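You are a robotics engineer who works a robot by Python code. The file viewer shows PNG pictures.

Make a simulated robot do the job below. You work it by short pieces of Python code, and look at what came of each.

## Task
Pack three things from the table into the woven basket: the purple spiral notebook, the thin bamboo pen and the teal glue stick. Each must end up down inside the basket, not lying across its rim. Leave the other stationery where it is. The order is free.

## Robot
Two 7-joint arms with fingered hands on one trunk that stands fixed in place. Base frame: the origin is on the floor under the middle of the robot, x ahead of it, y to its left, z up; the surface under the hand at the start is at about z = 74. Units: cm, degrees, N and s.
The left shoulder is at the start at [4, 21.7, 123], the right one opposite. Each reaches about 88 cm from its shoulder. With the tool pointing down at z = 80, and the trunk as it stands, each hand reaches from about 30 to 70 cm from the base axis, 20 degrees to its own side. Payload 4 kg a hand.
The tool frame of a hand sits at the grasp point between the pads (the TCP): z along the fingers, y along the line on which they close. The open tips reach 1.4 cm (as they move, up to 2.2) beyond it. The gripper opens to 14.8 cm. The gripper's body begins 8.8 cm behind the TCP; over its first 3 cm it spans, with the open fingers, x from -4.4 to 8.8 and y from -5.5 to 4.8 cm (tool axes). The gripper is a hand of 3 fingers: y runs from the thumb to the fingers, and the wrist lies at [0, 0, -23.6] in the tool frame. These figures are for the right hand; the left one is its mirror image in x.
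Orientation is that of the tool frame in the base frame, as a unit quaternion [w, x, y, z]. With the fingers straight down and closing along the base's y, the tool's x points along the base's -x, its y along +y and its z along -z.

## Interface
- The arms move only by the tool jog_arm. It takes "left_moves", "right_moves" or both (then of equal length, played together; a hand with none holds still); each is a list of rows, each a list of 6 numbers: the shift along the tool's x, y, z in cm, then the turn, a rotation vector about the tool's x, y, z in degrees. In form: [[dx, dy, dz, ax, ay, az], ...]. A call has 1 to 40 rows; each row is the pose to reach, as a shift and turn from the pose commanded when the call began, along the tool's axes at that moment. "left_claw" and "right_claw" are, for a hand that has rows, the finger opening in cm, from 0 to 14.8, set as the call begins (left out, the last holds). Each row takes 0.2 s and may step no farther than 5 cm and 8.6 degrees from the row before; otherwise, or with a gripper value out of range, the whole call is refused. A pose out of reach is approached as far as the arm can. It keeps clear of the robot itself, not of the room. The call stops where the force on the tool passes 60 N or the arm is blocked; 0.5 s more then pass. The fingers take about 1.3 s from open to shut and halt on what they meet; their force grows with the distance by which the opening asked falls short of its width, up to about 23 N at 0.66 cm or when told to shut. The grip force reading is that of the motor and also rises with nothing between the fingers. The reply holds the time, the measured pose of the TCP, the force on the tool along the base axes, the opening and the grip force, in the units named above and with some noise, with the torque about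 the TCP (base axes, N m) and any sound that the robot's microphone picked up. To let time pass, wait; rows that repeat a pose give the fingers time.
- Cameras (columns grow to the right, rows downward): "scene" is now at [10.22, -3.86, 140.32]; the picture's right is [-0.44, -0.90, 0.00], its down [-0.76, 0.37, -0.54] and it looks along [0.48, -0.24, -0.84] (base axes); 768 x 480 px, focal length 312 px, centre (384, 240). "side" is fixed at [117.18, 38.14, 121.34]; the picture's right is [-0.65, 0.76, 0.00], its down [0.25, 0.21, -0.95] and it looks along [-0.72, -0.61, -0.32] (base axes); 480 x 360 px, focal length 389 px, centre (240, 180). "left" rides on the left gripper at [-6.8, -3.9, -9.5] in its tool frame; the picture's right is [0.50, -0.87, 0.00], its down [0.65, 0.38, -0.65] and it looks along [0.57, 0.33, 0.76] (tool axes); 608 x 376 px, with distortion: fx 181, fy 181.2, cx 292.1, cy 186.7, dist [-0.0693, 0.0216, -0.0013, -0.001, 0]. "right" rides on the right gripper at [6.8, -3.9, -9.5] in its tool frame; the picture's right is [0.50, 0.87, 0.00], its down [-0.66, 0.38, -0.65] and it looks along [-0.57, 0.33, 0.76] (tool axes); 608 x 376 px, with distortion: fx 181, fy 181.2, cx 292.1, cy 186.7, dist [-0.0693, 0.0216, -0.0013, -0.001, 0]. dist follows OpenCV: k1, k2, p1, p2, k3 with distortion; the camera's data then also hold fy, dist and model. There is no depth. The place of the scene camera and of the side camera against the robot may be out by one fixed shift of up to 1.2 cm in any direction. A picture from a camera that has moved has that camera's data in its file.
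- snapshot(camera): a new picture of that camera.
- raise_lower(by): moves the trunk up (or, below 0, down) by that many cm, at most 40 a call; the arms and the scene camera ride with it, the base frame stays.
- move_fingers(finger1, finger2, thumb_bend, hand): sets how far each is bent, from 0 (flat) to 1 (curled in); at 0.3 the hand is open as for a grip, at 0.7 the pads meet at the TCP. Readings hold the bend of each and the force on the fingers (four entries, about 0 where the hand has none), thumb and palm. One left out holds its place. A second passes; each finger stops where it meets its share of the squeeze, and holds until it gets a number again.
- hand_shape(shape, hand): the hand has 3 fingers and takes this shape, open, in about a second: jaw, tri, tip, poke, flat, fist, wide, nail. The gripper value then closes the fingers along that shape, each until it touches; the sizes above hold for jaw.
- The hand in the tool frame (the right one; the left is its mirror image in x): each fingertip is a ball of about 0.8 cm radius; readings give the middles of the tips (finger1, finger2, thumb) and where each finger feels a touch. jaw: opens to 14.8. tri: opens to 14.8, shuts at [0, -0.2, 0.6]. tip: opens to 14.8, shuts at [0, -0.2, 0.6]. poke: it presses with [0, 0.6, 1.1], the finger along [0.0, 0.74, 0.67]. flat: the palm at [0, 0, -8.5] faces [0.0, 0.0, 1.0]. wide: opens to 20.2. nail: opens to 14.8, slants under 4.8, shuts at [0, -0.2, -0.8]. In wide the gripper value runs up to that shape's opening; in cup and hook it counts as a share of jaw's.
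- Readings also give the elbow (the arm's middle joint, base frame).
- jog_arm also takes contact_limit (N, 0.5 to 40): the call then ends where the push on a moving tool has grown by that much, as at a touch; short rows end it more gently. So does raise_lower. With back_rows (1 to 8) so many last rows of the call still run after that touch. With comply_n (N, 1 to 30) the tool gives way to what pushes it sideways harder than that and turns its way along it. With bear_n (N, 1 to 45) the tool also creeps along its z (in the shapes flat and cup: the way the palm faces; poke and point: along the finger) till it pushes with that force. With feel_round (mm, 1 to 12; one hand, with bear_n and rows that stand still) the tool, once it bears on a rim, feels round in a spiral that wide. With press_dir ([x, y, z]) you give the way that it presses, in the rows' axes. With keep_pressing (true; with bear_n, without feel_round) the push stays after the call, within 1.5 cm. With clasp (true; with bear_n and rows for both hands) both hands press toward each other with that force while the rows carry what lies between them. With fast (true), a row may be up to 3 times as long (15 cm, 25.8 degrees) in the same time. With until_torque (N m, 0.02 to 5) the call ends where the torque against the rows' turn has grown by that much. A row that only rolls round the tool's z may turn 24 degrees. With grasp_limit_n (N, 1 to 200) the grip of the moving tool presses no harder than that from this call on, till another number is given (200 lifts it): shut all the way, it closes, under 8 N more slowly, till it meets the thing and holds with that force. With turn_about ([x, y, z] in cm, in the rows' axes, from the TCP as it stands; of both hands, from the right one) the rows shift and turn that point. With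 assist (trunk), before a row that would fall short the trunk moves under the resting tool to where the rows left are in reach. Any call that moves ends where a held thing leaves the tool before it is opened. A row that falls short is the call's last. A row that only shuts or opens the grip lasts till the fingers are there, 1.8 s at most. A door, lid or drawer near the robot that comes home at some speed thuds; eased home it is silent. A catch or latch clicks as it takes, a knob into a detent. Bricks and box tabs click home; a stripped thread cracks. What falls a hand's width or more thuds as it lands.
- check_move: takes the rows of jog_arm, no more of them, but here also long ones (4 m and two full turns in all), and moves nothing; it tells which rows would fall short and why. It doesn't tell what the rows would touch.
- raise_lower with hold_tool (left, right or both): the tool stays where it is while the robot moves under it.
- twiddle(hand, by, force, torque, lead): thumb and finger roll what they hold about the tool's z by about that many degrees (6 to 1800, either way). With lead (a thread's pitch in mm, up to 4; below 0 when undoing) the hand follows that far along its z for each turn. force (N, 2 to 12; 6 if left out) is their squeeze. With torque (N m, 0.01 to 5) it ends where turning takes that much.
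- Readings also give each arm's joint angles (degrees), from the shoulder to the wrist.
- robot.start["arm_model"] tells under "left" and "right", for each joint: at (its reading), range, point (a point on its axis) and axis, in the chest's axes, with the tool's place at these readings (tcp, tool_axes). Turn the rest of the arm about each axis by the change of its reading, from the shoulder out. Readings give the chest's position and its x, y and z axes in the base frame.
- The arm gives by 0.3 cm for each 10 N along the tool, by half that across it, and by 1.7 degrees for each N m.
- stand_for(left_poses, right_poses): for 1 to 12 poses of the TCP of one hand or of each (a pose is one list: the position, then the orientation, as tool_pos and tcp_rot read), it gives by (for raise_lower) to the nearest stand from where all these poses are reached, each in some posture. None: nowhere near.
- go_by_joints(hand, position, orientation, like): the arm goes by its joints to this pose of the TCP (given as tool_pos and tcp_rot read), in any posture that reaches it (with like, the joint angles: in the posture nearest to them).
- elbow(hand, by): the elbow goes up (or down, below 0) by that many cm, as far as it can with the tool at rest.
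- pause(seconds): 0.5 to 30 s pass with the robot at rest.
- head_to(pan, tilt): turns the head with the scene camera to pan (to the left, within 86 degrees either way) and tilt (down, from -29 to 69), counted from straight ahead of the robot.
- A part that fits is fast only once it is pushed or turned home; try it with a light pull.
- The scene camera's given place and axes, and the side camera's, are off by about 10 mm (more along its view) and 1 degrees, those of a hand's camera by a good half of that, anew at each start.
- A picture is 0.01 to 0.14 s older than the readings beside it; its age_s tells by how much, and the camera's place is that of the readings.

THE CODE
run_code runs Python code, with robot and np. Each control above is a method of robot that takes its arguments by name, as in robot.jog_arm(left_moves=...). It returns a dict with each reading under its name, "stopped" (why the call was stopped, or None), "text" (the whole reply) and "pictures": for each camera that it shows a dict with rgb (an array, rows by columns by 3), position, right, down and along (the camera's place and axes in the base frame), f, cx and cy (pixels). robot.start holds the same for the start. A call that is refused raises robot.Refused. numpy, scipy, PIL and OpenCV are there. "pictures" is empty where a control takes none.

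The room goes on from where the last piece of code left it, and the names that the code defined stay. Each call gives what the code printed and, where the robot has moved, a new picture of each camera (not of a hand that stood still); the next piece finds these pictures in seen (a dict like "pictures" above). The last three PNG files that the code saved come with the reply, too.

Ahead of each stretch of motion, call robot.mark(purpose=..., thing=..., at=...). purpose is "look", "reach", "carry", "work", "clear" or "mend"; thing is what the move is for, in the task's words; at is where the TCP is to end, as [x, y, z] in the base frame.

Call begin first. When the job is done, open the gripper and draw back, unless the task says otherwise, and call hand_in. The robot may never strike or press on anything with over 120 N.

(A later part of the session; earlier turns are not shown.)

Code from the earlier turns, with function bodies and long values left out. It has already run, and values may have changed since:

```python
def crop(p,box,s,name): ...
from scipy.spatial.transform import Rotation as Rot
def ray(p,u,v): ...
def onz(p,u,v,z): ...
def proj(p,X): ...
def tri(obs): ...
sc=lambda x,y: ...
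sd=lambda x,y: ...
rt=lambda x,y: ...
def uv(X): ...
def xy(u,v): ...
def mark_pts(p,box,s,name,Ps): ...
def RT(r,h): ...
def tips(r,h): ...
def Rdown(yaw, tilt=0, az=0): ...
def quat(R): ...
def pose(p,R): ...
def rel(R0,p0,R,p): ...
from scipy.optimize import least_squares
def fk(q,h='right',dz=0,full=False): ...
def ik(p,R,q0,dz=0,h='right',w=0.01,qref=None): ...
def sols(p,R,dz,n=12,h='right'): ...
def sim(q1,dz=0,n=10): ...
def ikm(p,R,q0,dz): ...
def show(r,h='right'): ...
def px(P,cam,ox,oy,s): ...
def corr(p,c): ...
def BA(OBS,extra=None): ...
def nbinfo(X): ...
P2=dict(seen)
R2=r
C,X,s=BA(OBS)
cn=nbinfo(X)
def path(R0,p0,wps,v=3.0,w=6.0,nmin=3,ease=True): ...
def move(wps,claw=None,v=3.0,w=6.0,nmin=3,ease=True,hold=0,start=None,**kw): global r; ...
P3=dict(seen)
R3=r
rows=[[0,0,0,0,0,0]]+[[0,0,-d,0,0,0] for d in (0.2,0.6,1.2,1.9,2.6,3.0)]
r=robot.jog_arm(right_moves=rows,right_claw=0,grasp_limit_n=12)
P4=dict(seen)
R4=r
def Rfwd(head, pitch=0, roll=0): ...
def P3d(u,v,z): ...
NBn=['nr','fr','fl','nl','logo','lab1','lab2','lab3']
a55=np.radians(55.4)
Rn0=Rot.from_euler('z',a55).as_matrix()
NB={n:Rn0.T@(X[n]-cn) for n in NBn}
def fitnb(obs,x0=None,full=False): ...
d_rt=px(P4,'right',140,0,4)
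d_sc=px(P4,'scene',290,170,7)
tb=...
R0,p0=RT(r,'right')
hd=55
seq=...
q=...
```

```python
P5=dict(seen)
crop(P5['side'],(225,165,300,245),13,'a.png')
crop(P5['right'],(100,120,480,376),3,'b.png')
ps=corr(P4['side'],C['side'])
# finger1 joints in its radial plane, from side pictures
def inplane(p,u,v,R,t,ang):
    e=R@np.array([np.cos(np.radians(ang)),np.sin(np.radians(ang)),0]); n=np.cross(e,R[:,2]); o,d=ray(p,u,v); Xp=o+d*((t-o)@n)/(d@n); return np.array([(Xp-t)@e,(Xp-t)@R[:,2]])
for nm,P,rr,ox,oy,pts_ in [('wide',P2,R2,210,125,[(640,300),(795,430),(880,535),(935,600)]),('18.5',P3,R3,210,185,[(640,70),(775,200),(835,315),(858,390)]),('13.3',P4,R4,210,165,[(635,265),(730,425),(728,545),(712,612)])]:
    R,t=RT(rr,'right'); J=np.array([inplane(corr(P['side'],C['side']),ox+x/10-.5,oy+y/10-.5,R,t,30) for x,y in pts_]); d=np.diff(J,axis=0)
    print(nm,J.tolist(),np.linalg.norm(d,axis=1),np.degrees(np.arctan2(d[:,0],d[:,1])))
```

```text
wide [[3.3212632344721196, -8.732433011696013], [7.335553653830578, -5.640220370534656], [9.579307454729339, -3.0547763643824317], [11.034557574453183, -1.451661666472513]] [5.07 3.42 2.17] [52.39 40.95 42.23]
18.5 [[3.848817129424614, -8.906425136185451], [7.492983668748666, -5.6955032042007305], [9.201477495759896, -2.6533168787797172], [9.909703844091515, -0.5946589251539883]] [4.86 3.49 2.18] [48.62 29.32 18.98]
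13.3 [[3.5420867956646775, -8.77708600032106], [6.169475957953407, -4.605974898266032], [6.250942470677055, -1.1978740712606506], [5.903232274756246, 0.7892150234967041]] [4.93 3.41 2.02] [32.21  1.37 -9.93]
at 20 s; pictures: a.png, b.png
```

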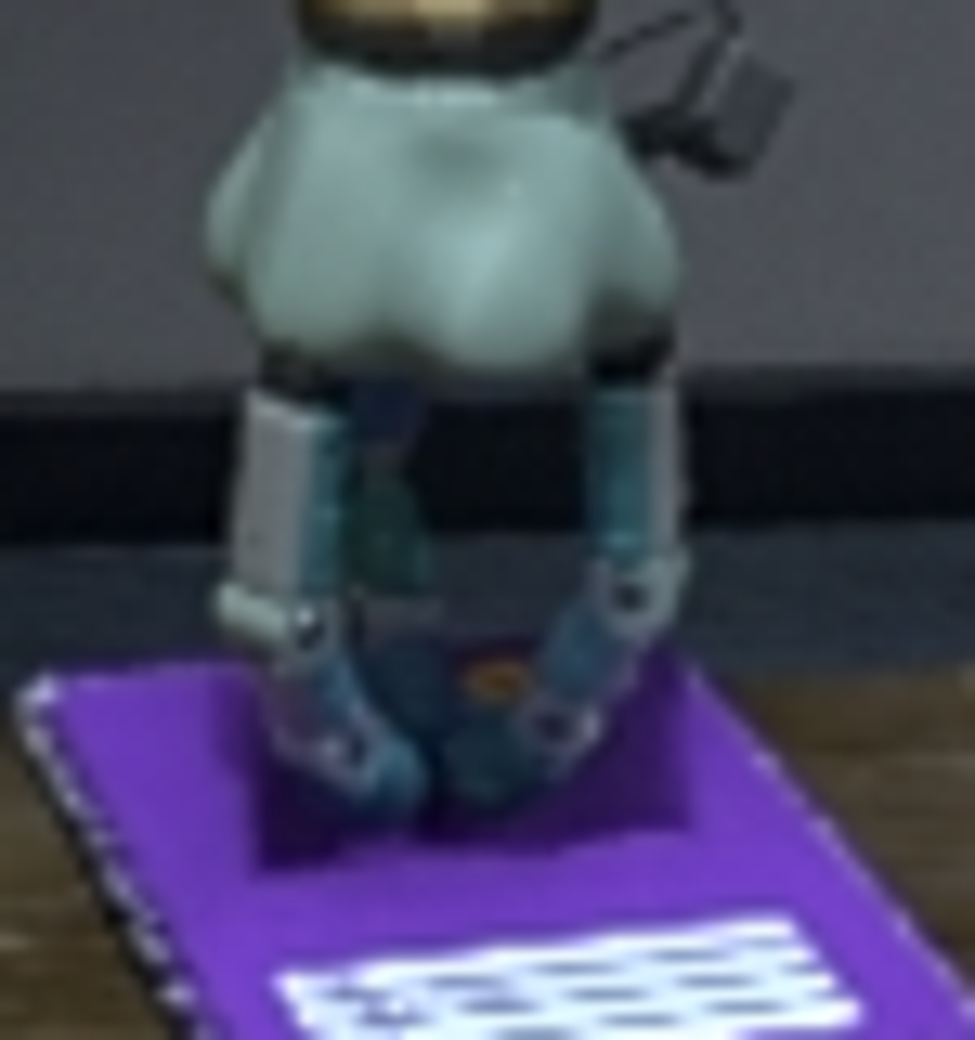

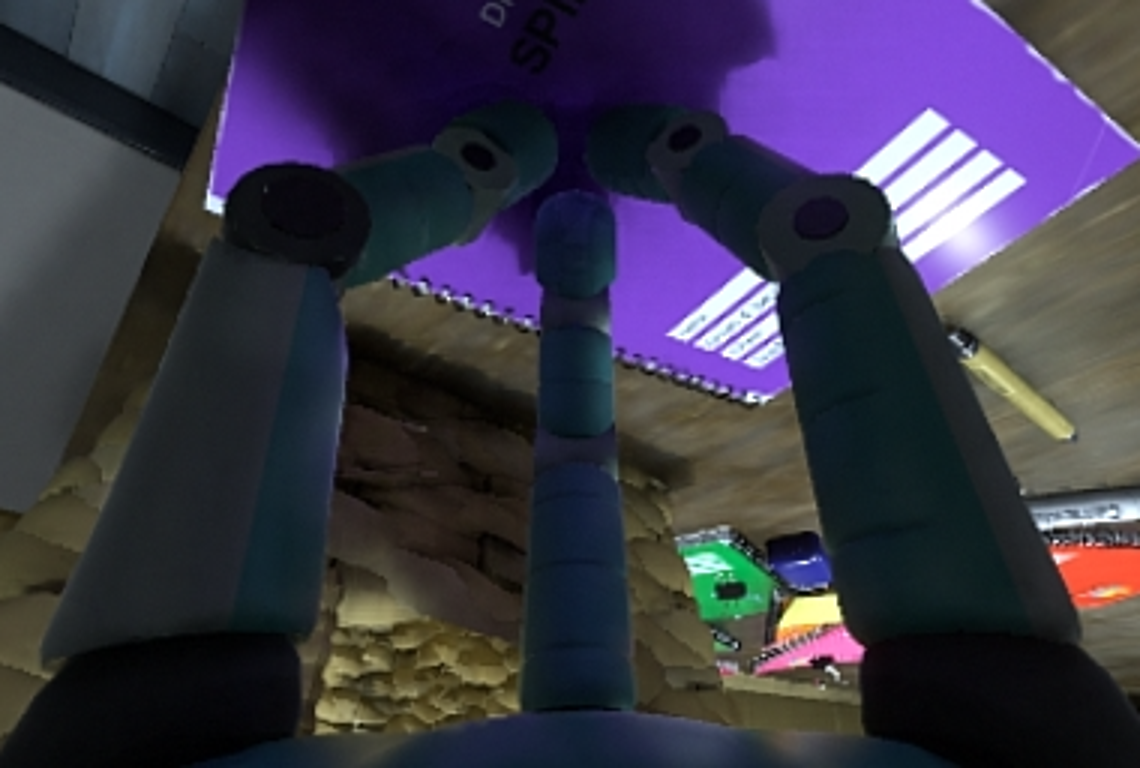

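```python
Lh=np.array([np.cos(np.radians(54.5)),np.sin(np.radians(54.5)),0])
pp=tb+0.5*Lh; pe=pp-7.2*Lh
robot.mark(purpose='mend',thing='purple spiral notebook',at=[float(pe[0]),float(pe[1]),76.2])
R0,p0=RT(r,'right')
rows=[rel(R0,p0,R0,p0+(np.r_[pp[:2],p0[2]]-p0)*a+[0,0,h]) for a,h in [(.1,.35),(.45,.5),(.85,.35),(1,0)]]
r=robot.jog_arm(right_moves=rows); show(r)
R0,p0=RT(r,'right')
d=R0.T@(-Lh); d[2]=0
rows=[[0]*6]*4+[[float(d[0]*s),float(d[1]*s),0,0,0,0] for s in (0.3,0.9,1.8,2.8,3.8,4.8,5.7,6.5,7.0,7.2)]
r=robot.jog_arm(right_moves=rows,bear_n=7); show(r); print(r['text'][-300:])
```

```text
stopped: None t 21.8
  tool_pos [43.33, -17.13, 76.55]
  tcp_rot [0.001, 0.301, 0.954, -0.002]
  contact_force [0.1, -0.4, 0.8]
  ft_torque [-0.03, 0.03, 0.0]
  finger_gap 0.0
  finger_force 12.1
  shape wide
  bend [0.71, 0.7, 0.7]
  finger forces [0.0, 0.0, 0.1, 0.0, 0.0, 0.1]
  fingertips [[0.52, 0.31, 0.78], [-0.66, 0.29, 0.64], [0.0, -0.71, 0.58]]
  joint angles [84.1, 40.2, -98.5, 115.5, 109.8, -97.3, 51.0]
  elbow [33.51, -42.97, 105.23]
  chest [0.47, -0.06, 108.68] []
stopped: None t 25.1
  tool_pos [39.24, -22.8, 76.24]
  tcp_rot [0.001, 0.301, 0.954, 0.001]
  contact_force [0.7, 2.8, 5.1]
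  ft_torque [0.05, 0.02, 0.0]
  finger_gap 0.0
  finger_force 11.6
  shape wide
  bend [0.71, 0.7, 0.7]
  finger forces [0.0, 0.0, 0.0, 0.0, 0.0, 0.0]
  fingertips [[0.33, 0.31, 0.59], [-0.66, 0.29, 0.64], [0.0, -0.71, 0.58]]
  joint angles [83.1, 51.6, -99.1, 124.9, 106.9, -96.5, 48.9]
  elbow [28.7, -48.47, 105.37]
  chest [0.46, 0.03, 108.73] []
-96.5, 48.9]
right_elbow: [28.7, -48.47, 105.37]
right joints allow a turn about the tool's z of: [130.0, -230.0]
trunk travel left (down, up): [-25.7, 24.9]
chest position: [0.46, 0.03, 108.73]
chest axes: [[1.0, 0.0, -0.004], [0.0, 1.0, 0.0002], [0.004, -0.0002, 1.0]]
head pan, tilt: [-26.3, 57.2]
at 25 s; pictures: scene, right, side
```

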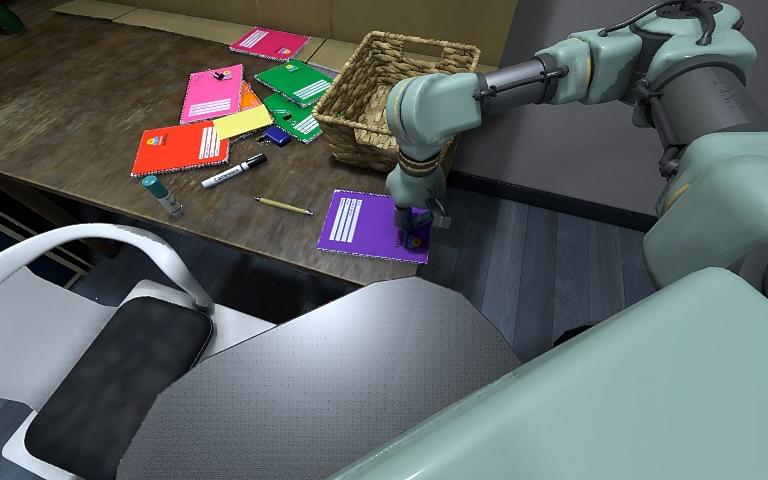

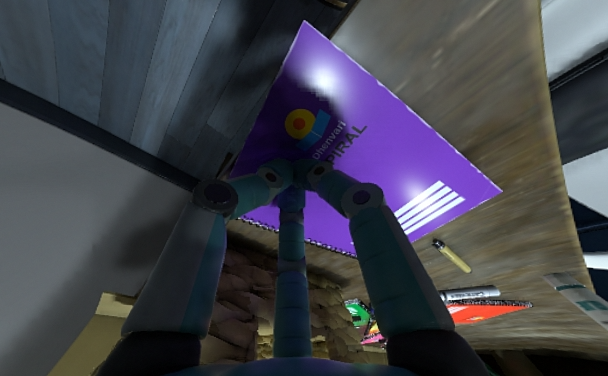

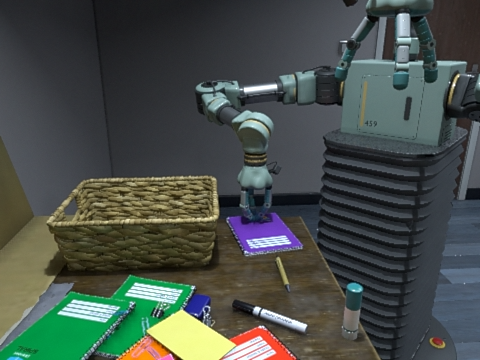

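```python
Rh=Rdown(54.5,12,234.5)
h0=np.r_[(tb+9.85*Lh)[:2],76.85]; h1=np.r_[(tb+1.7*Lh)[:2],76.85]
robot.mark(purpose='mend',thing='purple spiral notebook',at=[float(a) for a in h0])
R0,p0=RT(r,'right')
Rm=Rdown(54.5,4,234.5)
pm=np.r_[(tb-3.0*Lh)[:2],78.8]
move([(p0+[0,0,1.0]+0.4*Lh,R0),(pm,Rm)],v=2.0,ease=False)
move([(np.r_[(tb+5.5*Lh)[:2],79.2],Rdown(54.5,10,234.5)),(h0+[0,0,1.6],Rh),(h0,Rh)],claw=8,v=2.2,start=(Rm,pm))
for x in tips(r,'right'): print(x,(x-tb)@Lh)
```

```text
3 rows
stopped: None t 26.3
  tool_pos [41.51, -20.43, 78.65]
  tcp_rot [-0.011, 0.305, 0.952, -0.036]
  contact_force [-0.9, 0.1, 0.1]
  ft_torque [-0.02, 0.0, 0.0]
  finger_gap 0.0
  finger_force 11.8
  shape wide
  bend [0.71, 0.7, 0.7]
  finger forces [0.1, 0.0, 0.1, 0.0, 0.1, 0.1]
  fingertips [[0.49, 0.3, 0.74], [-0.66, 0.29, 0.64], [0.0, -0.71, 0.58]]
  joint angles [88.7, 43.5, -101.1, 118.9, 115.9, -101.1, 52.8]
  elbow [32.49, -45.12, 107.45]
  chest [0.56, -0.08, 108.66] []
10 rows
stopped: None t 28.7
  tool_pos [48.76, -9.84, 76.59]
  tcp_rot [-0.032, 0.304, 0.946, -0.103]
  contact_force [-0.9, 1.2, -0.1]
  ft_torque [0.01, -0.04, 0.02]
  finger_gap 7.93
  finger_force 0.1
  shape wide
  bend [0.48, 0.49, 0.49]
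  finger forces [0.1, 0.0, 0.1, 0.0, 0.0, 0.0]
  fingertips [[4.25, 2.43, 0.64], [-4.09, 2.4, 0.52], [0.0, -4.74, 0.59]]
  joint angles [88.4, 17.8, -104.1, 88.4, 125.3, -105.5, 49.3]
  elbow [39.77, -30.03, 106.77]
  chest [0.52, -0.01, 108.63] []
[46.61 -5.55 75.43] 11.799742096762493
[ 53.39 -10.41  75.58] 11.779159222311828
[ 45.99 -13.71  77.03] 4.798788381452794
at 29 s; pictures: scene, right, side
```

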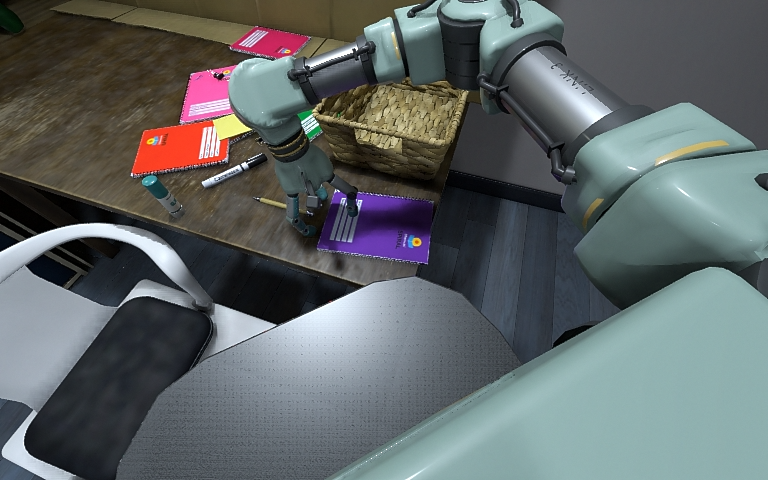

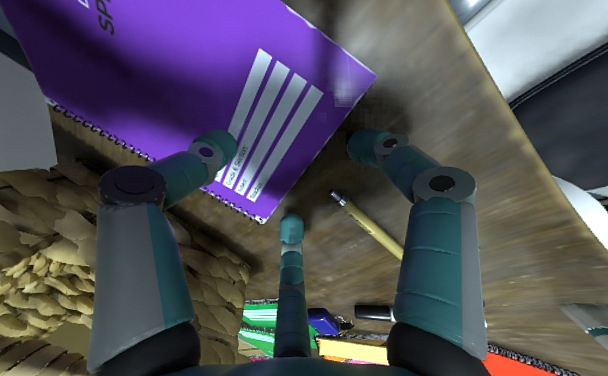

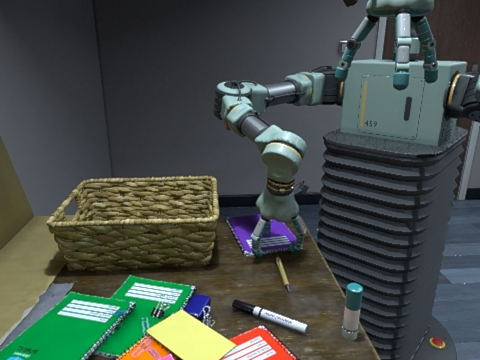

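```python
R0,p0=RT(r,'right')
e=p0-7.85*Lh+[0,0,-.5]
robot.mark(purpose='work',thing='purple spiral notebook',at=[float(a) for a in e])
d=[(0,-.3),(.2,-.5),(.7,-.5),(1.4,-.5),(2.2,-.5),(3.1,-.5),(4.0,-.5),(4.9,-.5),(5.8,-.5),(6.6,-.5),(7.3,-.5),(7.7,-.5),(7.85,-.5)]
rows=[rel(R0,p0,R0,p0-a*Lh+[0,0,h]) for a,h in d]
r=robot.jog_arm(right_moves=rows); show(r)
for x in tips(r,'right'): print(x,(x-tb)@Lh)
```

```text
stopped: None t 31.8
  tool_pos [44.29, -16.12, 76.1]
  tcp_rot [-0.03, 0.304, 0.947, -0.099]
  contact_force [-0.3, 1.9, 2.5]
  ft_torque [0.12, 0.0, 0.03]
  finger_gap 7.98
  finger_force 0.2
  shape wide
  bend [0.48, 0.48, 0.49]
  finger forces [2.0, 1.2, 0.1, 0.0, 0.1, 0.1]
  fingertips [[4.25, 2.43, 0.64], [-4.19, 2.36, 0.58], [0.0, -4.74, 0.59]]
  joint angles [88.5, 29.8, -105.3, 104.5, 121.1, -103.9, 53.1]
  elbow [37.18, -37.24, 106.87]
  chest [0.47, 0.09, 108.58] [('right_touch', [[4.08, 2.86, 1.55], [-4.1, 2.53, 1.25], None])]
[ 42.14 -11.82  74.96] 4.09843209580522
[ 48.97 -16.78  75.06] 4.031288121720467
[ 41.52 -19.99  76.5 ] -2.9133763857329695
at 32 s; pictures: scene, right, side
```

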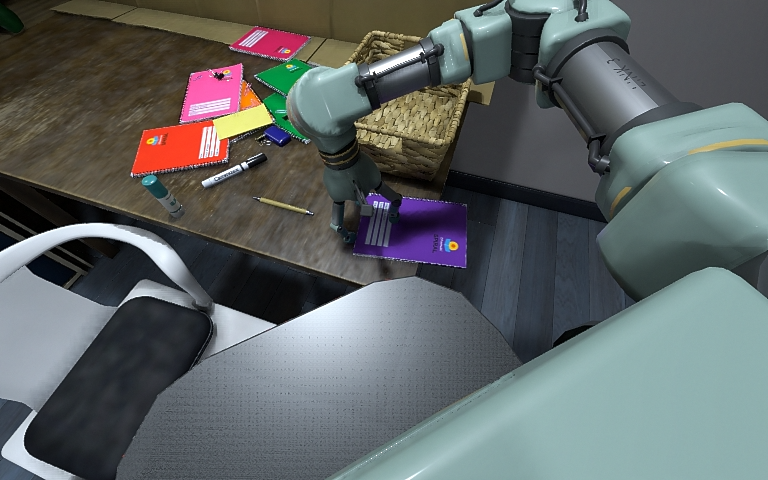

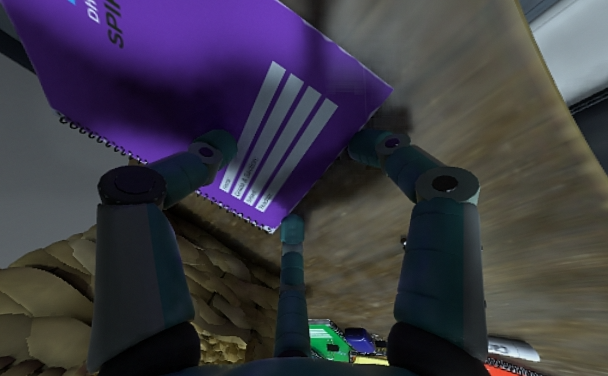

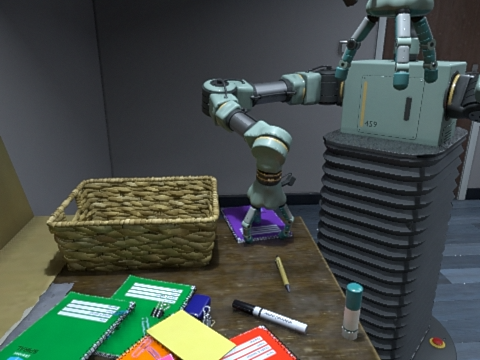

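```python
P6=dict(seen); R6=r
crop(P6['scene'],(330,170,490,290),7,'a.png')
crop(P6['right'],(20,0,420,250),3,'b.png')
```

```text
at 32 s; pictures: a.png, b.png
```

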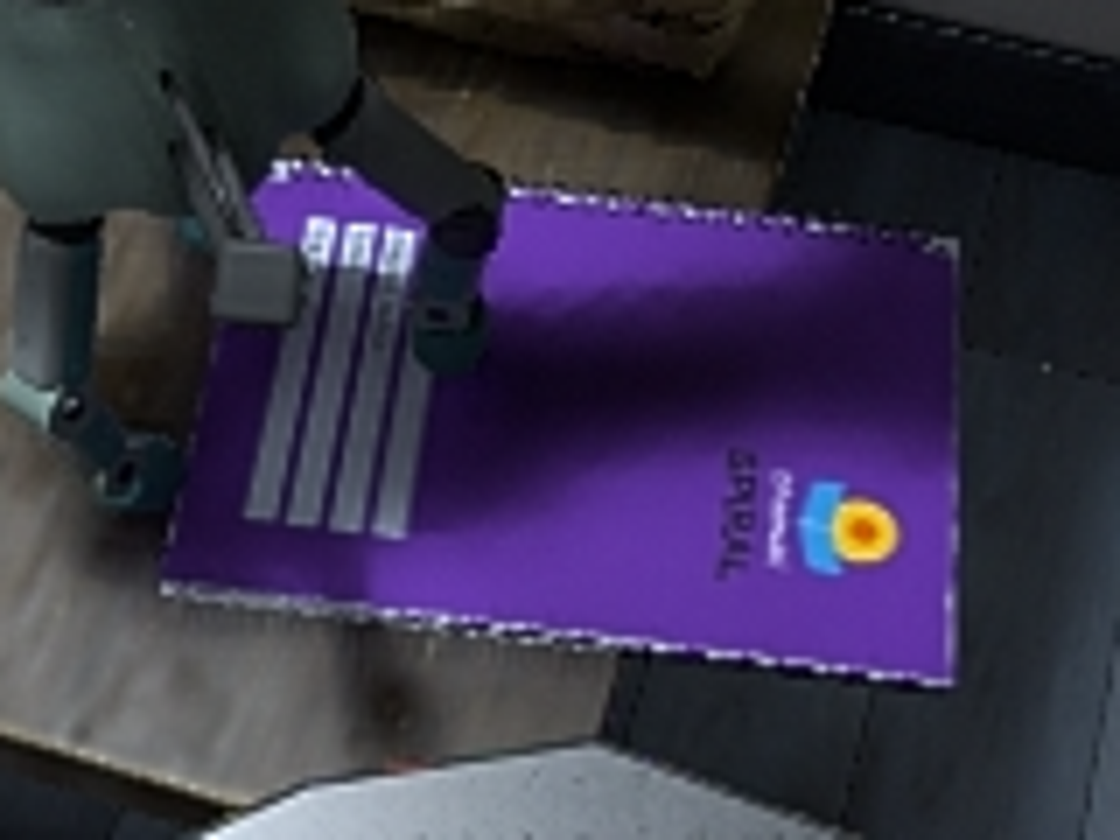

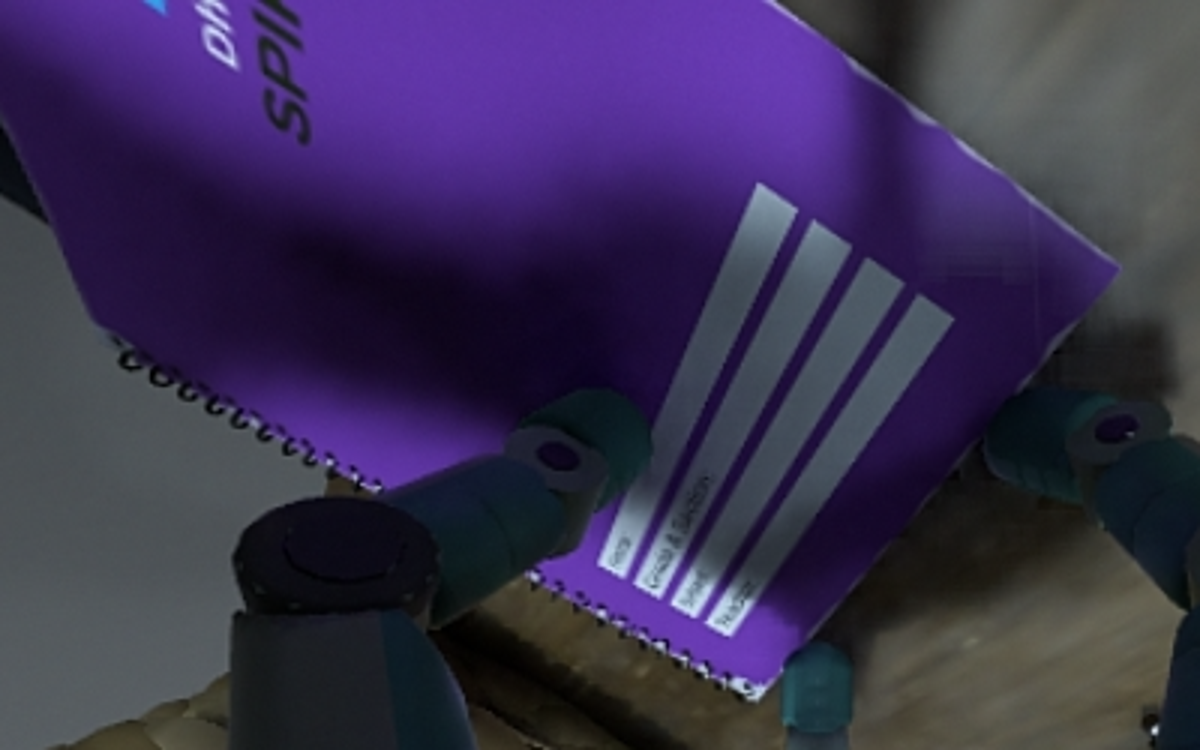

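```python
e_sc=px(P6,'scene',330,170,7); e_rt=px(P6,'right',20,0,3)
Rb,tb2=fitnb([('logo',e_sc(864,530)),('nl',e_sc(163,587)),('nr',e_sc(955,681)),('fr',e_sc(960,241)),('lab1',e_sc(245,516)),('nl',e_rt(1120,268)),('fl',e_rt(760,702)),('lab1',e_rt(954,319)),('lab2',e_rt(731,637)),('lab3',e_rt(597,565))],np.r_[tb-7*Lh,54.5,0,0])
pc=corr(P6['scene'],C['scene'])
for q in [(835,10),(772,200),(612,660),(603,735)]:
    _,_,u,v=e_sc(*q); print('edge',uv(onz(pc,u,v,74.0)))
Lh=Rb[:,0].copy(); Lh[2]=0; hd=float(np.degrees(np.arctan2(Lh[1],Lh[0])))
em=tb2-10.24*Lh; print('edge mid',em,uv(em),hd)
```

```text
nb fit [ 39.4  -23.14  74.78  55.17   0.     0.02] uv [ 3.51 13.89] rms 0.484354569819574
edge [-0.15 31.45]
edge [-0.   23.27]
edge [0.47 6.95]
edge [0.12 4.81]
edge mid [ 33.56 -31.55  74.78] [-6.57 15.7 ] 55.17045748254126
at 32 s; pictures: none, as the robot has not moved
```

```python
R0,p0=RT(r,'right')
def E(a,z): return np.r_[(em+a*Lh)[:2],z]
go1=[(p0+0.3*Lh+[0,0,3],R0),(E(11,83),Rfwd(hd,85)),(E(3,84.5),Rfwd(hd,55)),(E(-3.2,81.5),Rfwd(hd,22)),(E(-3.8,77.5),Rfwd(hd,5)),(E(-2.6,75.4),Rfwd(hd,0))]
pin=[(E(4.2,74.95),Rfwd(hd,0))]
car=[(E(4.2,81),Rfwd(hd,0)),([38,-28,93],Rfwd(52,0)),([48,-28,98],Rfwd(30,0)),([60,-31,98],Rfwd(-5,5)),(P3d(13.8,42,98),Rfwd(-45,20)),(P3d(13.8,45.7,87.6),Rfwd(-45,40)),(P3d(13.8,41,82.3),Rfwd(-45,45)),(P3d(13.8,39,83),Rfwd(-45,45)),(P3d(13.8,37,96),Rfwd(-45,60))]
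def chk(seq,st=None):
    R0,p0=st or RT(r,'right'); print(robot.check_move(right_moves=[rel(R0,p0,R,p) for p,R in seq])['text'].split('\n')[0])
chk(go1+pin+car)
for yaws in [(-45,-45,-45),(0,70,135),(-90,-160,-225)]:
    chk(go1+pin+car+[([60,-22,97],Rdown(yaws[0],10,-45)),([57,-10,93],Rdown(yaws[1])),([55.9,-2.5,82],Rdown(yaws[2])),([55.9,-2.5,74.5],Rdown(yaws[2]))])
```

```text
every row is in reach
right hand would fall short: row 17, 18, 19, 20 (row 17: joint 2, 6 at its end (1 is at the shoulder); short by 1.9 cm and 3.0 degrees; another posture of the arm reaches the last pose; with assist the robot looks for a place from which the rows are in reach)
right hand would fall short: row 17, 18, 19, 20 (row 17: joint 2, 6 at its end (1 is at the shoulder); short by 1.8 cm and 8.0 degrees; another posture of the arm reaches the last pose; with assist the robot looks for a place from which the rows are in reach)
right hand would fall short: row 17, 18, 19, 20 (row 17: joint 2, 6 at its end (1 is at the shoulder); short by 1.7 cm and 7.0 degrees; another posture of the arm reaches the last pose; with assist the robot looks for a place from which the rows are in reach)
at 32 s; pictures: scene, side
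```

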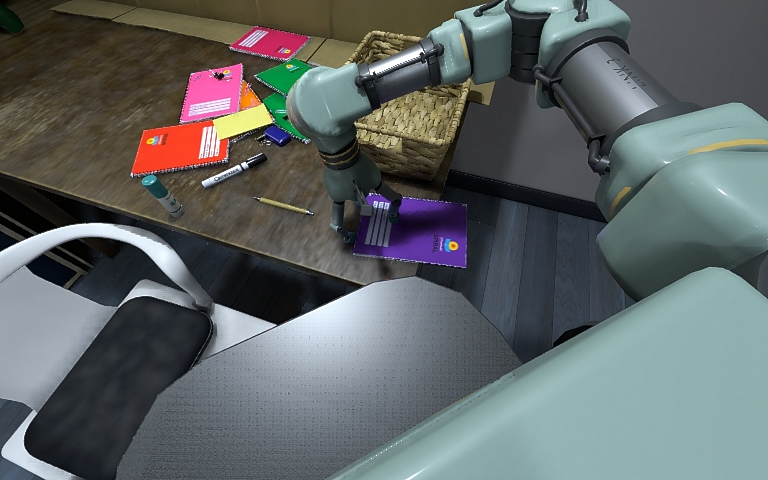

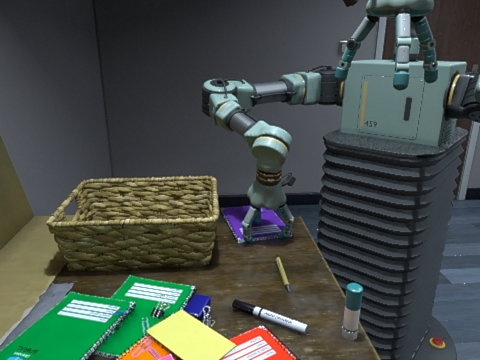

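```python
DZ=-14.15
qn=np.array(r['right_joint angles'])
def hp(R): return round(np.degrees(np.arctan2(R[1,2],R[0,2]))),round(np.degrees(-np.arcsin(R[2,2]))),round(np.degrees(np.arcsin(R[2,0])))
def simj(qa,qb,n=10,nbk=False):
    a=fk(qa,'right',DZ)[1]; b=fk(qb,'right',DZ)[1]; d=b-a
    for s in np.linspace(0,1,n+1):
        q=qa+(qb-qa)*s; R,p,P=fk(q,'right',DZ,True); tt=np.clip((p-a)@d/(d@d),0,1)
        if nbk: pts_=np.array([p+R@np.array([x,-3.7,15.9]) for x in (-7.4,7.4)])
        else: pts_=np.array([p+R@np.array(x) for x in [(0,-5.8,.6),(0,-6.8,-3.5),(5,3,.6),(-5,3,.6),(7.5,-5,-9.5)]])
        lw=pts_[pts_[:,2].argmin()]
        print('  ',p.round(),'head,pitch,roll',hp(R),'off',round(np.linalg.norm(p-a-tt*d),1),'low',lw.round(),uv(lw).round(),'elbow',P[3].round(),'wrist',P[5].round())
qa,_,_=ik(E(19,81),Rfwd(hd,98),qn,DZ); print('lifted',qa.round())
for q0 in ([23,76,-86,101,21,64,-10],[45,76,-110,101,40,70,-25],[0,74,-55,101,5,56,5]):
    qb,e,ea=ik(E(-4,78),Rfwd(hd,3),np.array(q0,float),DZ); print('pre',qb.round(),round(e,2)); simj(qa,qb)
```

```text
lifted [  93.   32. -103.  108.  125. -104.   52.]
pre [ 22.  87. -87. 101.  14.  72.  -7.] 0.0
   [ 44. -16.  81.] head,pitch,roll (-125, 82, 0) off 0.0 low [ 42. -11.  80.] [14.  7.] elbow [ 36. -39. 110.] wrist [ 46. -13. 104.]
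   [ 45. -15.  77.] head,pitch,roll (115, 83, 7) off 4.8 low [ 51. -16.  75.] [17. 17.] elbow [ 34. -42. 106.] wrist [ 46. -17. 100.]
   [ 47. -14.  73.] head,pitch,roll (83, 72, 12) off 8.5 low [ 42. -18.  71.] [10. 12.] elbow [ 32. -45. 103.] wrist [ 46. -21.  95.]
   [ 48. -15.  70.] head,pitch,roll (69, 61, 15) off 11.3 low [ 44. -18.  68.] [11. 13.] elbow [ 29. -47. 100.] wrist [ 44. -26.  91.]
   [ 50. -17.  69.] head,pitch,roll (59, 50, 16) off 13.2 low [ 46. -19.  65.] [11. 15.] elbow [ 25. -50.  98.] wrist [ 42. -30.  87.]
   [ 50. -20.  68.] head,pitch,roll (52, 41, 15) off 14.2 low [ 46. -21.  64.] [10. 18.] elbow [ 22. -52.  97.] wrist [ 39. -34.  84.]
   [ 49. -24.  69.] head,pitch,roll (48, 31, 13) off 14.0 low [ 46. -24.  64.] [ 7. 19.] elbow [ 18. -54.  97.] wrist [ 35. -39.  81.]
   [ 46. -27.  70.] head,pitch,roll (46, 23, 9) off 12.5 low [ 44. -28.  65.] [ 4. 20.] elbow [ 14. -55.  98.] wrist [ 31. -43.  79.]
   [ 42. -30.  72.] head,pitch,roll (47, 15, 5) off 9.4 low [ 41. -30.  66.] [-1. 20.] elbow [ 11. -56.  99.] wrist [ 26. -47.  78.]
   [ 37. -33.  75.] head,pitch,roll (50, 9, 2) off 5.2 low [ 34. -36.  69.] [-9. 19.] elbow [  8. -57. 101.] wrist [ 22. -51.  78.]
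   [ 31. -35.  78.] head,pitch,roll (55, 3, 0) off 0.0 low [ 29. -38.  71.] [-14.  17.] elbow [  6. -58. 104.] wrist [ 18. -54.  79.]
pre [  46.   87. -112.  101.   15.   73.   -9.] 0.01
   [ 44. -16.  81.] head,pitch,roll (-125, 82, 0) off 0.0 low [ 42. -11.  80.] [14.  7.] elbow [ 36. -39. 110.] wrist [ 46. -13. 104.]
   [ 46. -16.  77.] head,pitch,roll (117, 85, 5) off 4.3 low [ 51. -17.  76.] [17. 18.] elbow [ 35. -42. 107.] wrist [ 47. -18. 100.]
   [ 47. -16.  74.] head,pitch,roll (78, 75, 9) off 8.0 low [ 43. -19.  72.] [ 9. 14.] elbow [ 32. -45. 105.] wrist [ 46. -22.  96.]
   [ 49. -17.  71.] head,pitch,roll (65, 64, 11) off 10.9 low [ 45. -20.  68.] [10. 15.] elbow [ 30. -47. 103.] wrist [ 45. -26.  92.]
   [ 50. -19.  70.] head,pitch,roll (57, 54, 12) off 13.0 low [ 46. -21.  66.] [10. 18.] elbow [ 27. -50. 101.] wrist [ 43. -31.  89.]
   [ 50. -22.  69.] head,pitch,roll (51, 44, 11) off 14.1 low [ 47. -23.  65.] [ 9. 20.] elbow [ 23. -52. 101.] wrist [ 40. -35.  86.]
   [ 49. -25.  70.] head,pitch,roll (49, 34, 8) off 13.9 low [ 47. -26.  65.] [ 7. 21.] elbow [ 20. -54. 100.] wrist [ 36. -39.  83.]
   [ 46. -27.  71.] head,pitch,roll (48, 25, 6) off 12.3 low [ 45. -28.  65.] [ 4. 21.] elbow [ 16. -55. 100.] wrist [ 32. -43.  81.]
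   [ 42. -30.  73.] head,pitch,roll (49, 17, 3) off 9.3 low [ 41. -31.  67.] [-0. 21.] elbow [ 13. -56. 101.] wrist [ 28. -47.  79.]
   [ 37. -32.  75.] head,pitch,roll (52, 10, 1) off 5.1 low [ 34. -36.  69.] [-9. 19.] elbow [ 10. -57. 103.] wrist [ 23. -51.  79.]
   [ 31. -35.  78.] head,pitch,roll (55, 3, 0) off 0.0 low [ 29. -38.  71.] [-14.  17.] elbow [  7. -58. 105.] wrist [ 18. -54.  79.]
pre [ -6.  86. -57. 101.  12.  71.  -4.] 0.01
   [ 44. -16.  81.] head,pitch,roll (-125, 82, 0) off 0.0 low [ 42. -11.  80.] [14.  7.] elbow [ 36. -39. 110.] wrist [ 46. -13. 104.]
   [ 45. -13.  76.] head,pitch,roll (114, 80, 9) off 5.5 low [ 50. -14.  75.] [17. 16.] elbow [ 34. -42. 105.] wrist [ 46. -17.  99.]
   [ 46. -12.  72.] head,pitch,roll (86, 68, 16) off 9.4 low [ 42. -16.  70.] [10. 10.] elbow [ 31. -45. 100.] wrist [ 45. -21.  94.]
   [ 48. -13.  70.] head,pitch,roll (72, 57, 20) off 11.9 low [ 43. -15.  67.] [12. 11.] elbow [ 28. -47.  97.] wrist [ 44. -25.  90.]
   [ 49. -16.  68.] head,pitch,roll (60, 46, 22) off 13.6 low [ 45. -17.  64.] [12. 13.] elbow [ 23. -49.  95.] wrist [ 41. -30.  85.]
   [ 49. -20.  67.] head,pitch,roll (51, 37, 21) off 14.7 low [ 45. -20.  63.] [10. 16.] elbow [ 19. -52.  94.] wrist [ 37. -34.  82.]
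   [ 48. -24.  68.] head,pitch,roll (45, 29, 17) off 14.6 low [ 45. -24.  63.] [ 7. 19.] elbow [ 15. -53.  94.] wrist [ 33. -39.  79.]
   [ 45. -28.  69.] head,pitch,roll (42, 21, 12) off 12.9 low [ 43. -28.  64.] [ 3. 20.] elbow [ 11. -55.  95.] wrist [ 29. -43.  78.]
   [ 41. -31.  72.] head,pitch,roll (43, 14, 7) off 9.8 low [ 40. -31.  66.] [-2. 20.] elbow [  8. -56.  98.] wrist [ 25. -47.  77.]
   [ 37. -34.  75.] head,pitch,roll (48, 8, 2) off 5.3 low [ 33. -37.  68.] [-10.  19.] elbow [  6. -57. 101.] wrist [ 21. -51.  78.]
   [ 31. -35.  78.] head,pitch,roll (55, 3, 0) off 0.0 low [ 29. -38.  71.] [-14.  17.] elbow [  5. -58. 104.] wrist [ 18. -54.  79.]
at 32 s; pictures: none, as the robot has not moved
```

```python
def track(q,W,dz=None):
    dz=DZ if dz is None else dz; out=[]
    for p,R in W:
        q,e,ea=ik(np.array(p,float),R,q,dz,w=0.003); out.append((q,e,ea))
    return out
R0,p0=RT(r,'right')
rows,W=path(R0,p0,go1+pin+car,v=3,w=6,ease=False)
for (q,e,ea),(p,R) in list(zip(track(qn,W),W))[::3]: print(p.round(),hp(R),q.round(),round(e,1),round(ea,1),fk(q,'right',DZ,True)[2][3].round())
```

```text
[ 44. -16.  79.] (-125, 78, 0) [  92.   29. -105.  104.  125. -105.   53.] 0.0 0.0 [ 37. -37. 109.]
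[ 40. -22.  83.] (55, 85, 0) [ 91.  54. -96. 127. 115. -97.  47.] 0.0 0.0 [ 28. -50. 109.]
[ 37. -27.  84.] (55, 67, 0) [ 84.  77. -90. 136. 105. -76.  26.] 0.0 0.0 [ 15. -57. 108.]
[ 35. -30.  84.] (55, 50, 0) [ 79.  95. -95. 136. 105. -46.  -9.] 0.0 0.0 [  4. -58. 109.]
[ 32. -33.  83.] (55, 32, 0) [  95.  106. -123.  126.  143.  -34.  -68.] 0.0 0.0 [ -3. -57. 106.]
[ 32. -34.  80.] (55, 14, 0) [ 119.  119. -145.  116.  162.  -50.  -87.] 2.2 3.0 [ -9. -55.  99.]
[ 33. -32.  75.] (55, 0, 0) [ 151.  145. -145.  103.  153.  -90.  -58.] 5.8 5.9 [ -8. -44.  82.]
[ 36. -28.  78.] (55, 0, 0) [ 153.  145. -145.  114.  146.  -82.  -51.] 7.2 6.6 [ -7. -44.  82.]
[ 37. -28.  88.] (53, 0, 0) [ 158.  145. -145.  123.  140.  -73.  -41.] 2.4 2.2 [ -5. -44.  81.]
[ 40. -28.  95.] (45, 0, 0) [ 167.  145. -145.  131.  122.  -66.  -22.] 1.2 0.8 [ -0. -44.  80.]
[ 49. -28.  98.] (28, 0, 0) [ 168.  144. -145.  138.   95.  -55.   -3.] 7.6 0.8 [  0. -44.  80.]
[ 56. -29.  98.] (10, 3, 0) [ 168.  140. -145.  139.   77.  -54.   14.] 13.4 6.4 [  1. -46.  82.]
[ 61. -31.  98.] (-7, 6, 0) [ 168.  131. -145.  139.   64.  -59.   36.] 18.0 13.7 [  2. -50.  86.]
[ 64. -33.  98.] (-24, 12, 1) [  98.   49. -113.  118.   44. -108.  143.] 0.0 0.0 [ 30. -47. 111.]
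[ 66. -35.  98.] (-41, 19, 0) [  98.   40. -108.  103.   65. -120.  149.] 0.0 0.0 [ 34. -43. 112.]
[ 69. -38.  92.] (-45, 32, 0) [  95.   39. -105.   88.   70. -105.  135.] 0.0 0.0 [ 34. -42. 111.]
[ 67. -37.  83.] (-45, 43, 0) [  88.   38. -105.   84.   72.  -96.  132.] 0.0 0.0 [ 35. -42. 107.]
[ 64. -33.  86.] (-45, 50, 0) [  93.   39. -104.   93.   85. -104.  137.] 0.0 0.0 [ 34. -42. 109.]
[ 63. -32.  96.] (-45, 60, 0) [ 104.   39.  -99.   86.  107. -111.  128.] 0.0 0.0 [ 34. -42. 116.]
at 32 s; pictures: none, as the robot has not moved
```

```python
for nm,p,R in [('lifted',[38,-28,93],Rfwd(52,0)),('over',P3d(13.8,42,98),Rfwd(-45,22)),('rel',P3d(13.8,41,82.3),Rfwd(-45,45))]:
    print(nm)
    for q in sorted(sols(p,R,DZ,24),key=lambda q:(q[5]>0,q[2])): print('  ',q.round(),fk(q,'right',DZ,True)[2][3].round())
```

```text
lifted
   [  58.   95.  -96.  126. -129.  -40. -147.] [  4. -58. 109.]
   [  50.   95.  -89.  126. -127.  -41. -148.] [  4. -58. 109.]
   [  24.   96.  -65.  126. -123.  -44. -151.] [  5. -58. 110.]
   [  14.   96.  -57.  126. -121.  -45. -153.] [  5. -58. 111.]
   [ -53.   75.   26.  126. -162.  -31. -119.] [ -1. -57. 102.]
   [-25.  48.  26. 126. 140. -50. -51.] [ -3. -50.  86.]
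   [ -9.  28.  37. 126. 133. -82. -24.] [  1. -40.  77.]
   [  11.    8.   53.  126.  146. -129.    8.] [ 12. -29.  74.]
   [  65.   95. -102.  126.   30.   40.   13.] [  3. -58. 108.]
   [ 60.  95. -98. 126.  30.  40.  12.] [  3. -58. 109.]
   [ 55.  95. -94. 126.  31.  41.  11.] [  4. -58. 109.]
   [ 39.  95. -79. 126.  33.  42.   9.] [  4. -58. 109.]
   [ 16.  96. -58. 126.  36.  45.   4.] [  5. -58. 110.]
   [ 11.  97. -53. 126.  37.  45.   3.] [  5. -58. 111.]
   [ -8.  99. -38. 126.  40.  49.  -2.] [  7. -58. 112.]
   [-31.  55.  24. 126. -53.  41.  94.] [ -4. -52.  90.]
   [-53.  76.  27. 126.   3.  31.  44.] [ -1. -57. 102.]
   [ -8.  26.  38. 126. -97.  86. 108.] [  2. -39.  77.]
   [168.  80. 145. 126.  41.  51.  -4.] [  7. -58. 113.]
over
   [  94.   39. -100.   98.   69. -124.  146.] [ 34. -42. 110.]
   [  91.   39.  -96.   98.   68. -126.  144.] [ 34. -42. 109.]
   [  89.   39.  -92.   98.   67. -127.  143.] [ 34. -42. 108.]
   [  49.   12.  -17.   98.   10. -120.   80.] [ 33. -29.  87.]
   [  48.    9.  -13.   98.    5. -116.   74.] [ 33. -27.  87.]
   [  48.    7.  -11.   98.    2. -114.   71.] [ 33. -26.  86.]
   [  47.    1.   -4.   98.   -7. -107.   61.] [ 33. -22.  86.]
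   [  47.    1.   -3.   98.   -7. -107.   60.] [ 33. -22.  86.]
   [ 47.  -9.   7.  98. -19. -96.  47.] [ 32. -17.  86.]
   [ 47. -10.   9.  98. -20. -94.  45.] [ 32. -16.  86.]
   [ 51. -21.  23.  98. -33. -79.  30.] [ 32. -10.  89.]
   [ 51. -21.  23.  98. -33. -79.  30.] [ 32. -10.  89.]
   [ 51. -21.  23.  98. -33. -79.  30.] [ 32. -10.  89.]
   [ 120.   24. -145.   98. -160.   94.  -79.] [ 35. -35. 124.]
   [  77.   38.  -74.   98.  142.  133. -143.] [ 34. -42. 103.]
   [  57.   27.  -39.   98.  118.  133. -170.] [ 33. -36.  93.]
   [  57.   27.  -39.   98.  118.  132. -170.] [ 33. -36.  92.]
   [ 47.  -7.   5.  98. 104.  98. 170.] [ 33. -18.  86.]
   [ 51. -21.  23.  98. 102.  79. 165.] [ 32. -10.  89.]
rel
   [  43.   11.  -12.   87.   25. -121.   86.] [ 31. -28.  85.]
   [  43.   11.  -11.   87.   24. -121.   85.] [ 31. -28.  84.]
   [  43.   10.  -11.   87.   23. -120.   84.] [ 31. -27.  84.]
   [  42.    8.   -8.   87.   19. -119.   80.] [ 31. -26.  84.]
   [ 46. -15.  24.  87. -17. -95.  44.] [ 31. -13.  86.]
   [ 49. -21.  35.  87. -26. -87.  34.] [ 32. -10.  88.]
   [ 49. -21.  35.  87. -26. -87.  34.] [ 32. -10.  88.]
   [ 49. -21.  35.  87. -26. -87.  34.] [ 32. -10.  88.]
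   [ 49. -21.  35.  87. -26. -87.  34.] [ 32. -10.  88.]
   [108. -21. 145.  87. -73.  -1. -45.] [ 38. -10. 117.]
   [ 108.   25. -145.   87. -138.   70.  -77.] [ 37. -36. 117.]
   [ 108.   25. -145.   87. -138.   70.  -77.] [ 37. -36. 117.]
   [ 108.   25. -145.   87. -138.   70.  -77.] [ 37. -36. 117.]
   [ 104.   30. -135.   87. -145.   79.  -84.] [ 36. -38. 115.]
   [  92.   37. -111.   87. -162.   95. -101.] [ 35. -41. 108.]
   [  92.   37. -111.   87. -162.   95. -101.] [ 35. -41. 108.]
   [  92.   37. -111.   87. -162.   95. -101.] [ 35. -41. 108.]
   [  63.   35.  -62.   87.  162.  118. -137.] [ 32. -41.  96.]
   [  48.   23.  -30.   87.  135.  125. -164.] [ 31. -34.  88.]
   [ 48. -19.  31.  87. 104.  90. 164.] [ 32. -11.  87.]
at 32 s; pictures: none, as the robot has not moved
```

```python
def simj(qa,qb,n=10,nbk=False):
    a=fk(qa,'right',DZ)[1]; b=fk(qb,'right',DZ)[1]; d=b-a
    for s in np.linspace(0,1,n+1):
        q=qa+(qb-qa)*s; R,p,P=fk(q,'right',DZ,True); tt=np.clip((p-a)@d/(d@d),0,1)
        if nbk: pts_=np.array([p+R@np.array([x,-3.7,15.9]) for x in (-7.4,7.4)])
        else: pts_=np.array([p+R@np.array(x) for x in [(0,-5.8,.6),(0,-6.8,-3.5),(5,3,.6),(-5,3,.6),(7.5,-5,-9.5)]])
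        lw=pts_[pts_[:,2].argmin()]
        print('  ',p.round(),'head,pitch,roll',hp(R),'off',round(np.linalg.norm(p-a-tt*d),1),'low',lw.round(),uv(lw).round(),'along',round((lw-em)@Lh,1),'elbow',P[3].round())
for S1,pit in [(E(3,86),58),(E(-1,86),45)]:
    qa,_,_=ik(S1,Rfwd(hd,pit),np.array([80,88,-92,136,105,-60,5.]),DZ); print('S1',qa.round())
    qb,e,ea=ik(E(-3.5,79),Rfwd(hd,0),np.array([55,87,-120,101,15,73,-9.]),DZ); print('pre',qb.round(),round(e,2)); simj(qa,qb)
qa,_,_=ik(np.array([38,-28,95]),Rfwd(52,0),np.array([60,95,-98,126,30,40,12.]),DZ)
for p,pit in [(P3d(13.8,42,99),22),(P3d(13.8,43,101),32)]:
    qb,e,_=ik(p,Rfwd(-45,pit),np.array([94,39,-100,98,69,-124,146.]),DZ); print(qa.round(),qb.round(),e); simj(qa,qb,nbk=True)
```

```text
S1 [ 83.  89. -89. 137. 107. -63.   9.]
pre [  54.   86. -120.  101.   16.   77.  -11.] 0.0
   [ 35. -29.  86.] head,pitch,roll (55, 58, 0) off 0.0 low [ 33. -33.  82.] [-8. 16.] along -1.6 elbow [  8. -58. 108.]
   [ 39. -29.  85.] head,pitch,roll (50, 51, 0) off 3.5 low [ 36. -32.  81.] [-6. 18.] along 0.6 elbow [  8. -58. 108.]
   [ 41. -30.  84.] head,pitch,roll (45, 44, -1) off 6.5 low [ 39. -33.  79.] [-3. 20.] along 2.2 elbow [  8. -58. 108.]
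   [ 43. -31.  83.] head,pitch,roll (41, 38, -2) off 8.9 low [ 41. -33.  78.] [-2. 22.] along 3.2 elbow [  8. -58. 107.]
   [ 45. -32.  82.] head,pitch,roll (39, 31, -4) off 10.5 low [ 43. -34.  77.] [-1. 24.] along 3.6 elbow [  8. -58. 107.]
   [ 45. -33.  81.] head,pitch,roll (38, 25, -5) off 11.1 low [ 44. -34.  76.] [-1. 25.] along 3.5 elbow [  8. -58. 106.]
   [ 44. -33.  81.] head,pitch,roll (40, 19, -6) off 10.6 low [ 43. -35.  75.] [-2. 25.] along 3.1 elbow [  8. -58. 106.]
   [ 42. -34.  80.] head,pitch,roll (42, 14, -6) off 9.2 low [ 42. -35.  74.] [-3. 24.] along 2.3 elbow [  8. -58. 106.]
   [ 39. -34.  79.] head,pitch,roll (46, 9, -5) off 6.8 low [ 37. -37.  73.] [-9. 22.] along -3.1 elbow [  8. -58. 105.]
   [ 36. -34.  79.] head,pitch,roll (50, 4, -3) off 3.7 low [ 33. -37.  73.] [-11.  20.] along -4.8 elbow [  7. -58. 105.]
   [ 32. -34.  79.] head,pitch,roll (55, 0, 0) off 0.0 low [ 30. -37.  72.] [-13.  17.] along -7.0 elbow [  7. -58. 104.]
S1 [  85.  103. -100.  134.  118.  -45.  -26.]
pre [  54.   86. -120.  101.   16.   77.  -11.] 0.0
   [ 33. -32.  86.] head,pitch,roll (55, 45, 0) off 0.0 low [ 31. -35.  81.] [-11.  17.] along -4.7 elbow [ -1. -58. 109.]
   [ 37. -34.  85.] head,pitch,roll (45, 42, -3) off 4.2 low [ 34. -37.  80.] [-10.  20.] along -4.2 elbow [ -0. -58. 109.]
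   [ 39. -36.  83.] head,pitch,roll (37, 38, -6) off 7.6 low [ 37. -39.  79.] [-9. 24.] along -3.9 elbow [  1. -58. 109.]
   [ 41. -38.  83.] head,pitch,roll (32, 33, -9) off 10.2 low [ 40. -40.  77.] [-8. 26.] along -3.7 elbow [  2. -58. 108.]
   [ 43. -39.  82.] head,pitch,roll (29, 28, -11) off 11.8 low [ 41. -41.  77.] [-8. 28.] along -3.4 elbow [  3. -58. 108.]
   [ 43. -39.  81.] head,pitch,roll (29, 23, -12) off 12.3 low [ 42. -41.  76.] [-7. 29.] along -3.0 elbow [  4. -58. 108.]
   [ 43. -39.  81.] head,pitch,roll (32, 17, -13) off 11.7 low [ 42. -41.  75.] [-7. 28.] along -2.5 elbow [  5. -58. 107.]
   [ 41. -38.  80.] head,pitch,roll (36, 13, -12) off 10.0 low [ 38. -42.  75.] [-11.  26.] along -6.1 elbow [  5. -58. 107.]
   [ 39. -37.  80.] head,pitch,roll (41, 8, -9) off 7.4 low [ 36. -41.  74.] [-11.  24.] along -5.9 elbow [  6. -58. 106.]
   [ 35. -36.  79.] head,pitch,roll (48, 4, -5) off 4.0 low [ 33. -39.  73.] [-12.  21.] along -6.2 elbow [  7. -58. 105.]
   [ 32. -34.  79.] head,pitch,roll (55, 0, 0) off 0.0 low [ 30. -37.  72.] [-13.  17.] along -7.0 elbow [  7. -58. 104.]
[ 61.  97. -95. 128.  29.  38.  17.] [  95.   39.  -99.   98.   70. -124.  145.] 0.0003686453690686378
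   [ 38. -28.  95.] head,pitch,roll (52, 0, 0) off 0.0 low [ 42. -11.  91.] [14.  7.] along 21.7 elbow [  3. -58. 109.]
   [ 42. -28.  91.] head,pitch,roll (48, 10, 6) off 5.0 low [ 58. -22.  84.] [18. 26.] along 21.9 elbow [  6. -58. 108.]
   [ 47. -29.  87.] head,pitch,roll (43, 19, 11) off 9.3 low [ 61. -24.  77.] [18. 30.] along 21.7 elbow [  9. -58. 106.]
   [ 51. -29.  84.] head,pitch,roll (36, 28, 13) off 12.7 low [ 64. -28.  72.] [18. 34.] along 20.5 elbow [ 13. -57. 105.]
   [ 54. -31.  82.] head,pitch,roll (28, 35, 13) off 15.0 low [ 66. -31.  68.] [16. 38.] along 18.4 elbow [ 16. -56. 105.]
   [ 57. -32.  82.] head,pitch,roll (16, 41, 11) off 16.0 low [ 67. -36.  67.] [14. 42.] along 15.8 elbow [ 20. -54. 105.]
   [ 60. -34.  82.] head,pitch,roll (2, 44, 8) off 15.8 low [ 68. -40.  68.] [12. 46.] along 13.0 elbow [ 23. -53. 105.]
   [ 62. -35.  84.] head,pitch,roll (-13, 44, 4) off 14.0 low [ 69. -44.  70.] [10. 49.] along 10.3 elbow [ 27. -50. 106.]
   [ 64. -36.  88.] head,pitch,roll (-27, 39, 0) off 10.8 low [ 70. -47.  75.] [ 8. 52.] along 8.0 elbow [ 29. -48. 107.]
   [ 66. -36.  93.] head,pitch,roll (-38, 32, -1) off 6.1 low [ 79. -37.  81.] [22. 52.] along 21.2 elbow [ 32. -45. 109.]
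   [ 67. -36.  99.] head,pitch,roll (-45, 22, 0) off 0.0 low [ 71. -50.  90.] [ 6. 55.] along 5.8 elbow [ 34. -42. 111.]
[ 61.  97. -95. 128.  29.  38.  17.] [  98.   39.  -94.   92.   79. -119.  134.] 0.004648617666235373
   [ 38. -28.  95.] head,pitch,roll (52, 0, 0) off 0.0 low [ 42. -11.  91.] [14.  7.] along 21.7 elbow [  3. -58. 109.]
   [ 43. -28.  91.] head,pitch,roll (47, 9, 5) off 4.7 low [ 58. -22.  85.] [18. 27.] along 21.9 elbow [  6. -58. 108.]
   [ 48. -29.  88.] head,pitch,roll (42, 17, 10) off 8.6 low [ 63. -25.  79.] [18. 32.] along 21.8 elbow [  9. -58. 106.]
   [ 52. -30.  86.] head,pitch,roll (35, 25, 12) off 11.7 low [ 66. -29.  74.] [18. 36.] along 20.8 elbow [ 13. -57. 106.]
   [ 56. -32.  85.] head,pitch,roll (27, 32, 13) off 13.7 low [ 68. -32.  72.] [17. 41.] along 19.1 elbow [ 16. -56. 105.]
   [ 60. -33.  85.] head,pitch,roll (16, 38, 12) off 14.6 low [ 70. -36.  70.] [16. 45.] along 16.9 elbow [ 20. -54. 106.]
   [ 62. -34.  85.] head,pitch,roll (4, 42, 10) off 14.2 low [ 71. -40.  71.] [14. 48.] along 14.4 elbow [ 23. -53. 106.]
   [ 64. -35.  88.] head,pitch,roll (-9, 44, 7) off 12.6 low [ 71. -43.  73.] [12. 51.] along 11.8 elbow [ 26. -51. 107.]
   [ 66. -36.  91.] head,pitch,roll (-23, 43, 3) off 9.7 low [ 71. -46.  77.] [10. 53.] along 9.4 elbow [ 29. -48. 109.]
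   [ 67. -37.  95.] head,pitch,roll (-35, 39, 1) off 5.5 low [ 71. -48.  82.] [ 8. 54.] along 7.4 elbow [ 32. -45. 111.]
   [ 67. -36. 101.] head,pitch,roll (-45, 32, 0) off 0.0 low [ 70. -50.  89.] [ 6. 55.] along 5.9 elbow [ 34. -43. 113.]
at 32 s; pictures: none, as the robot has not moved
```

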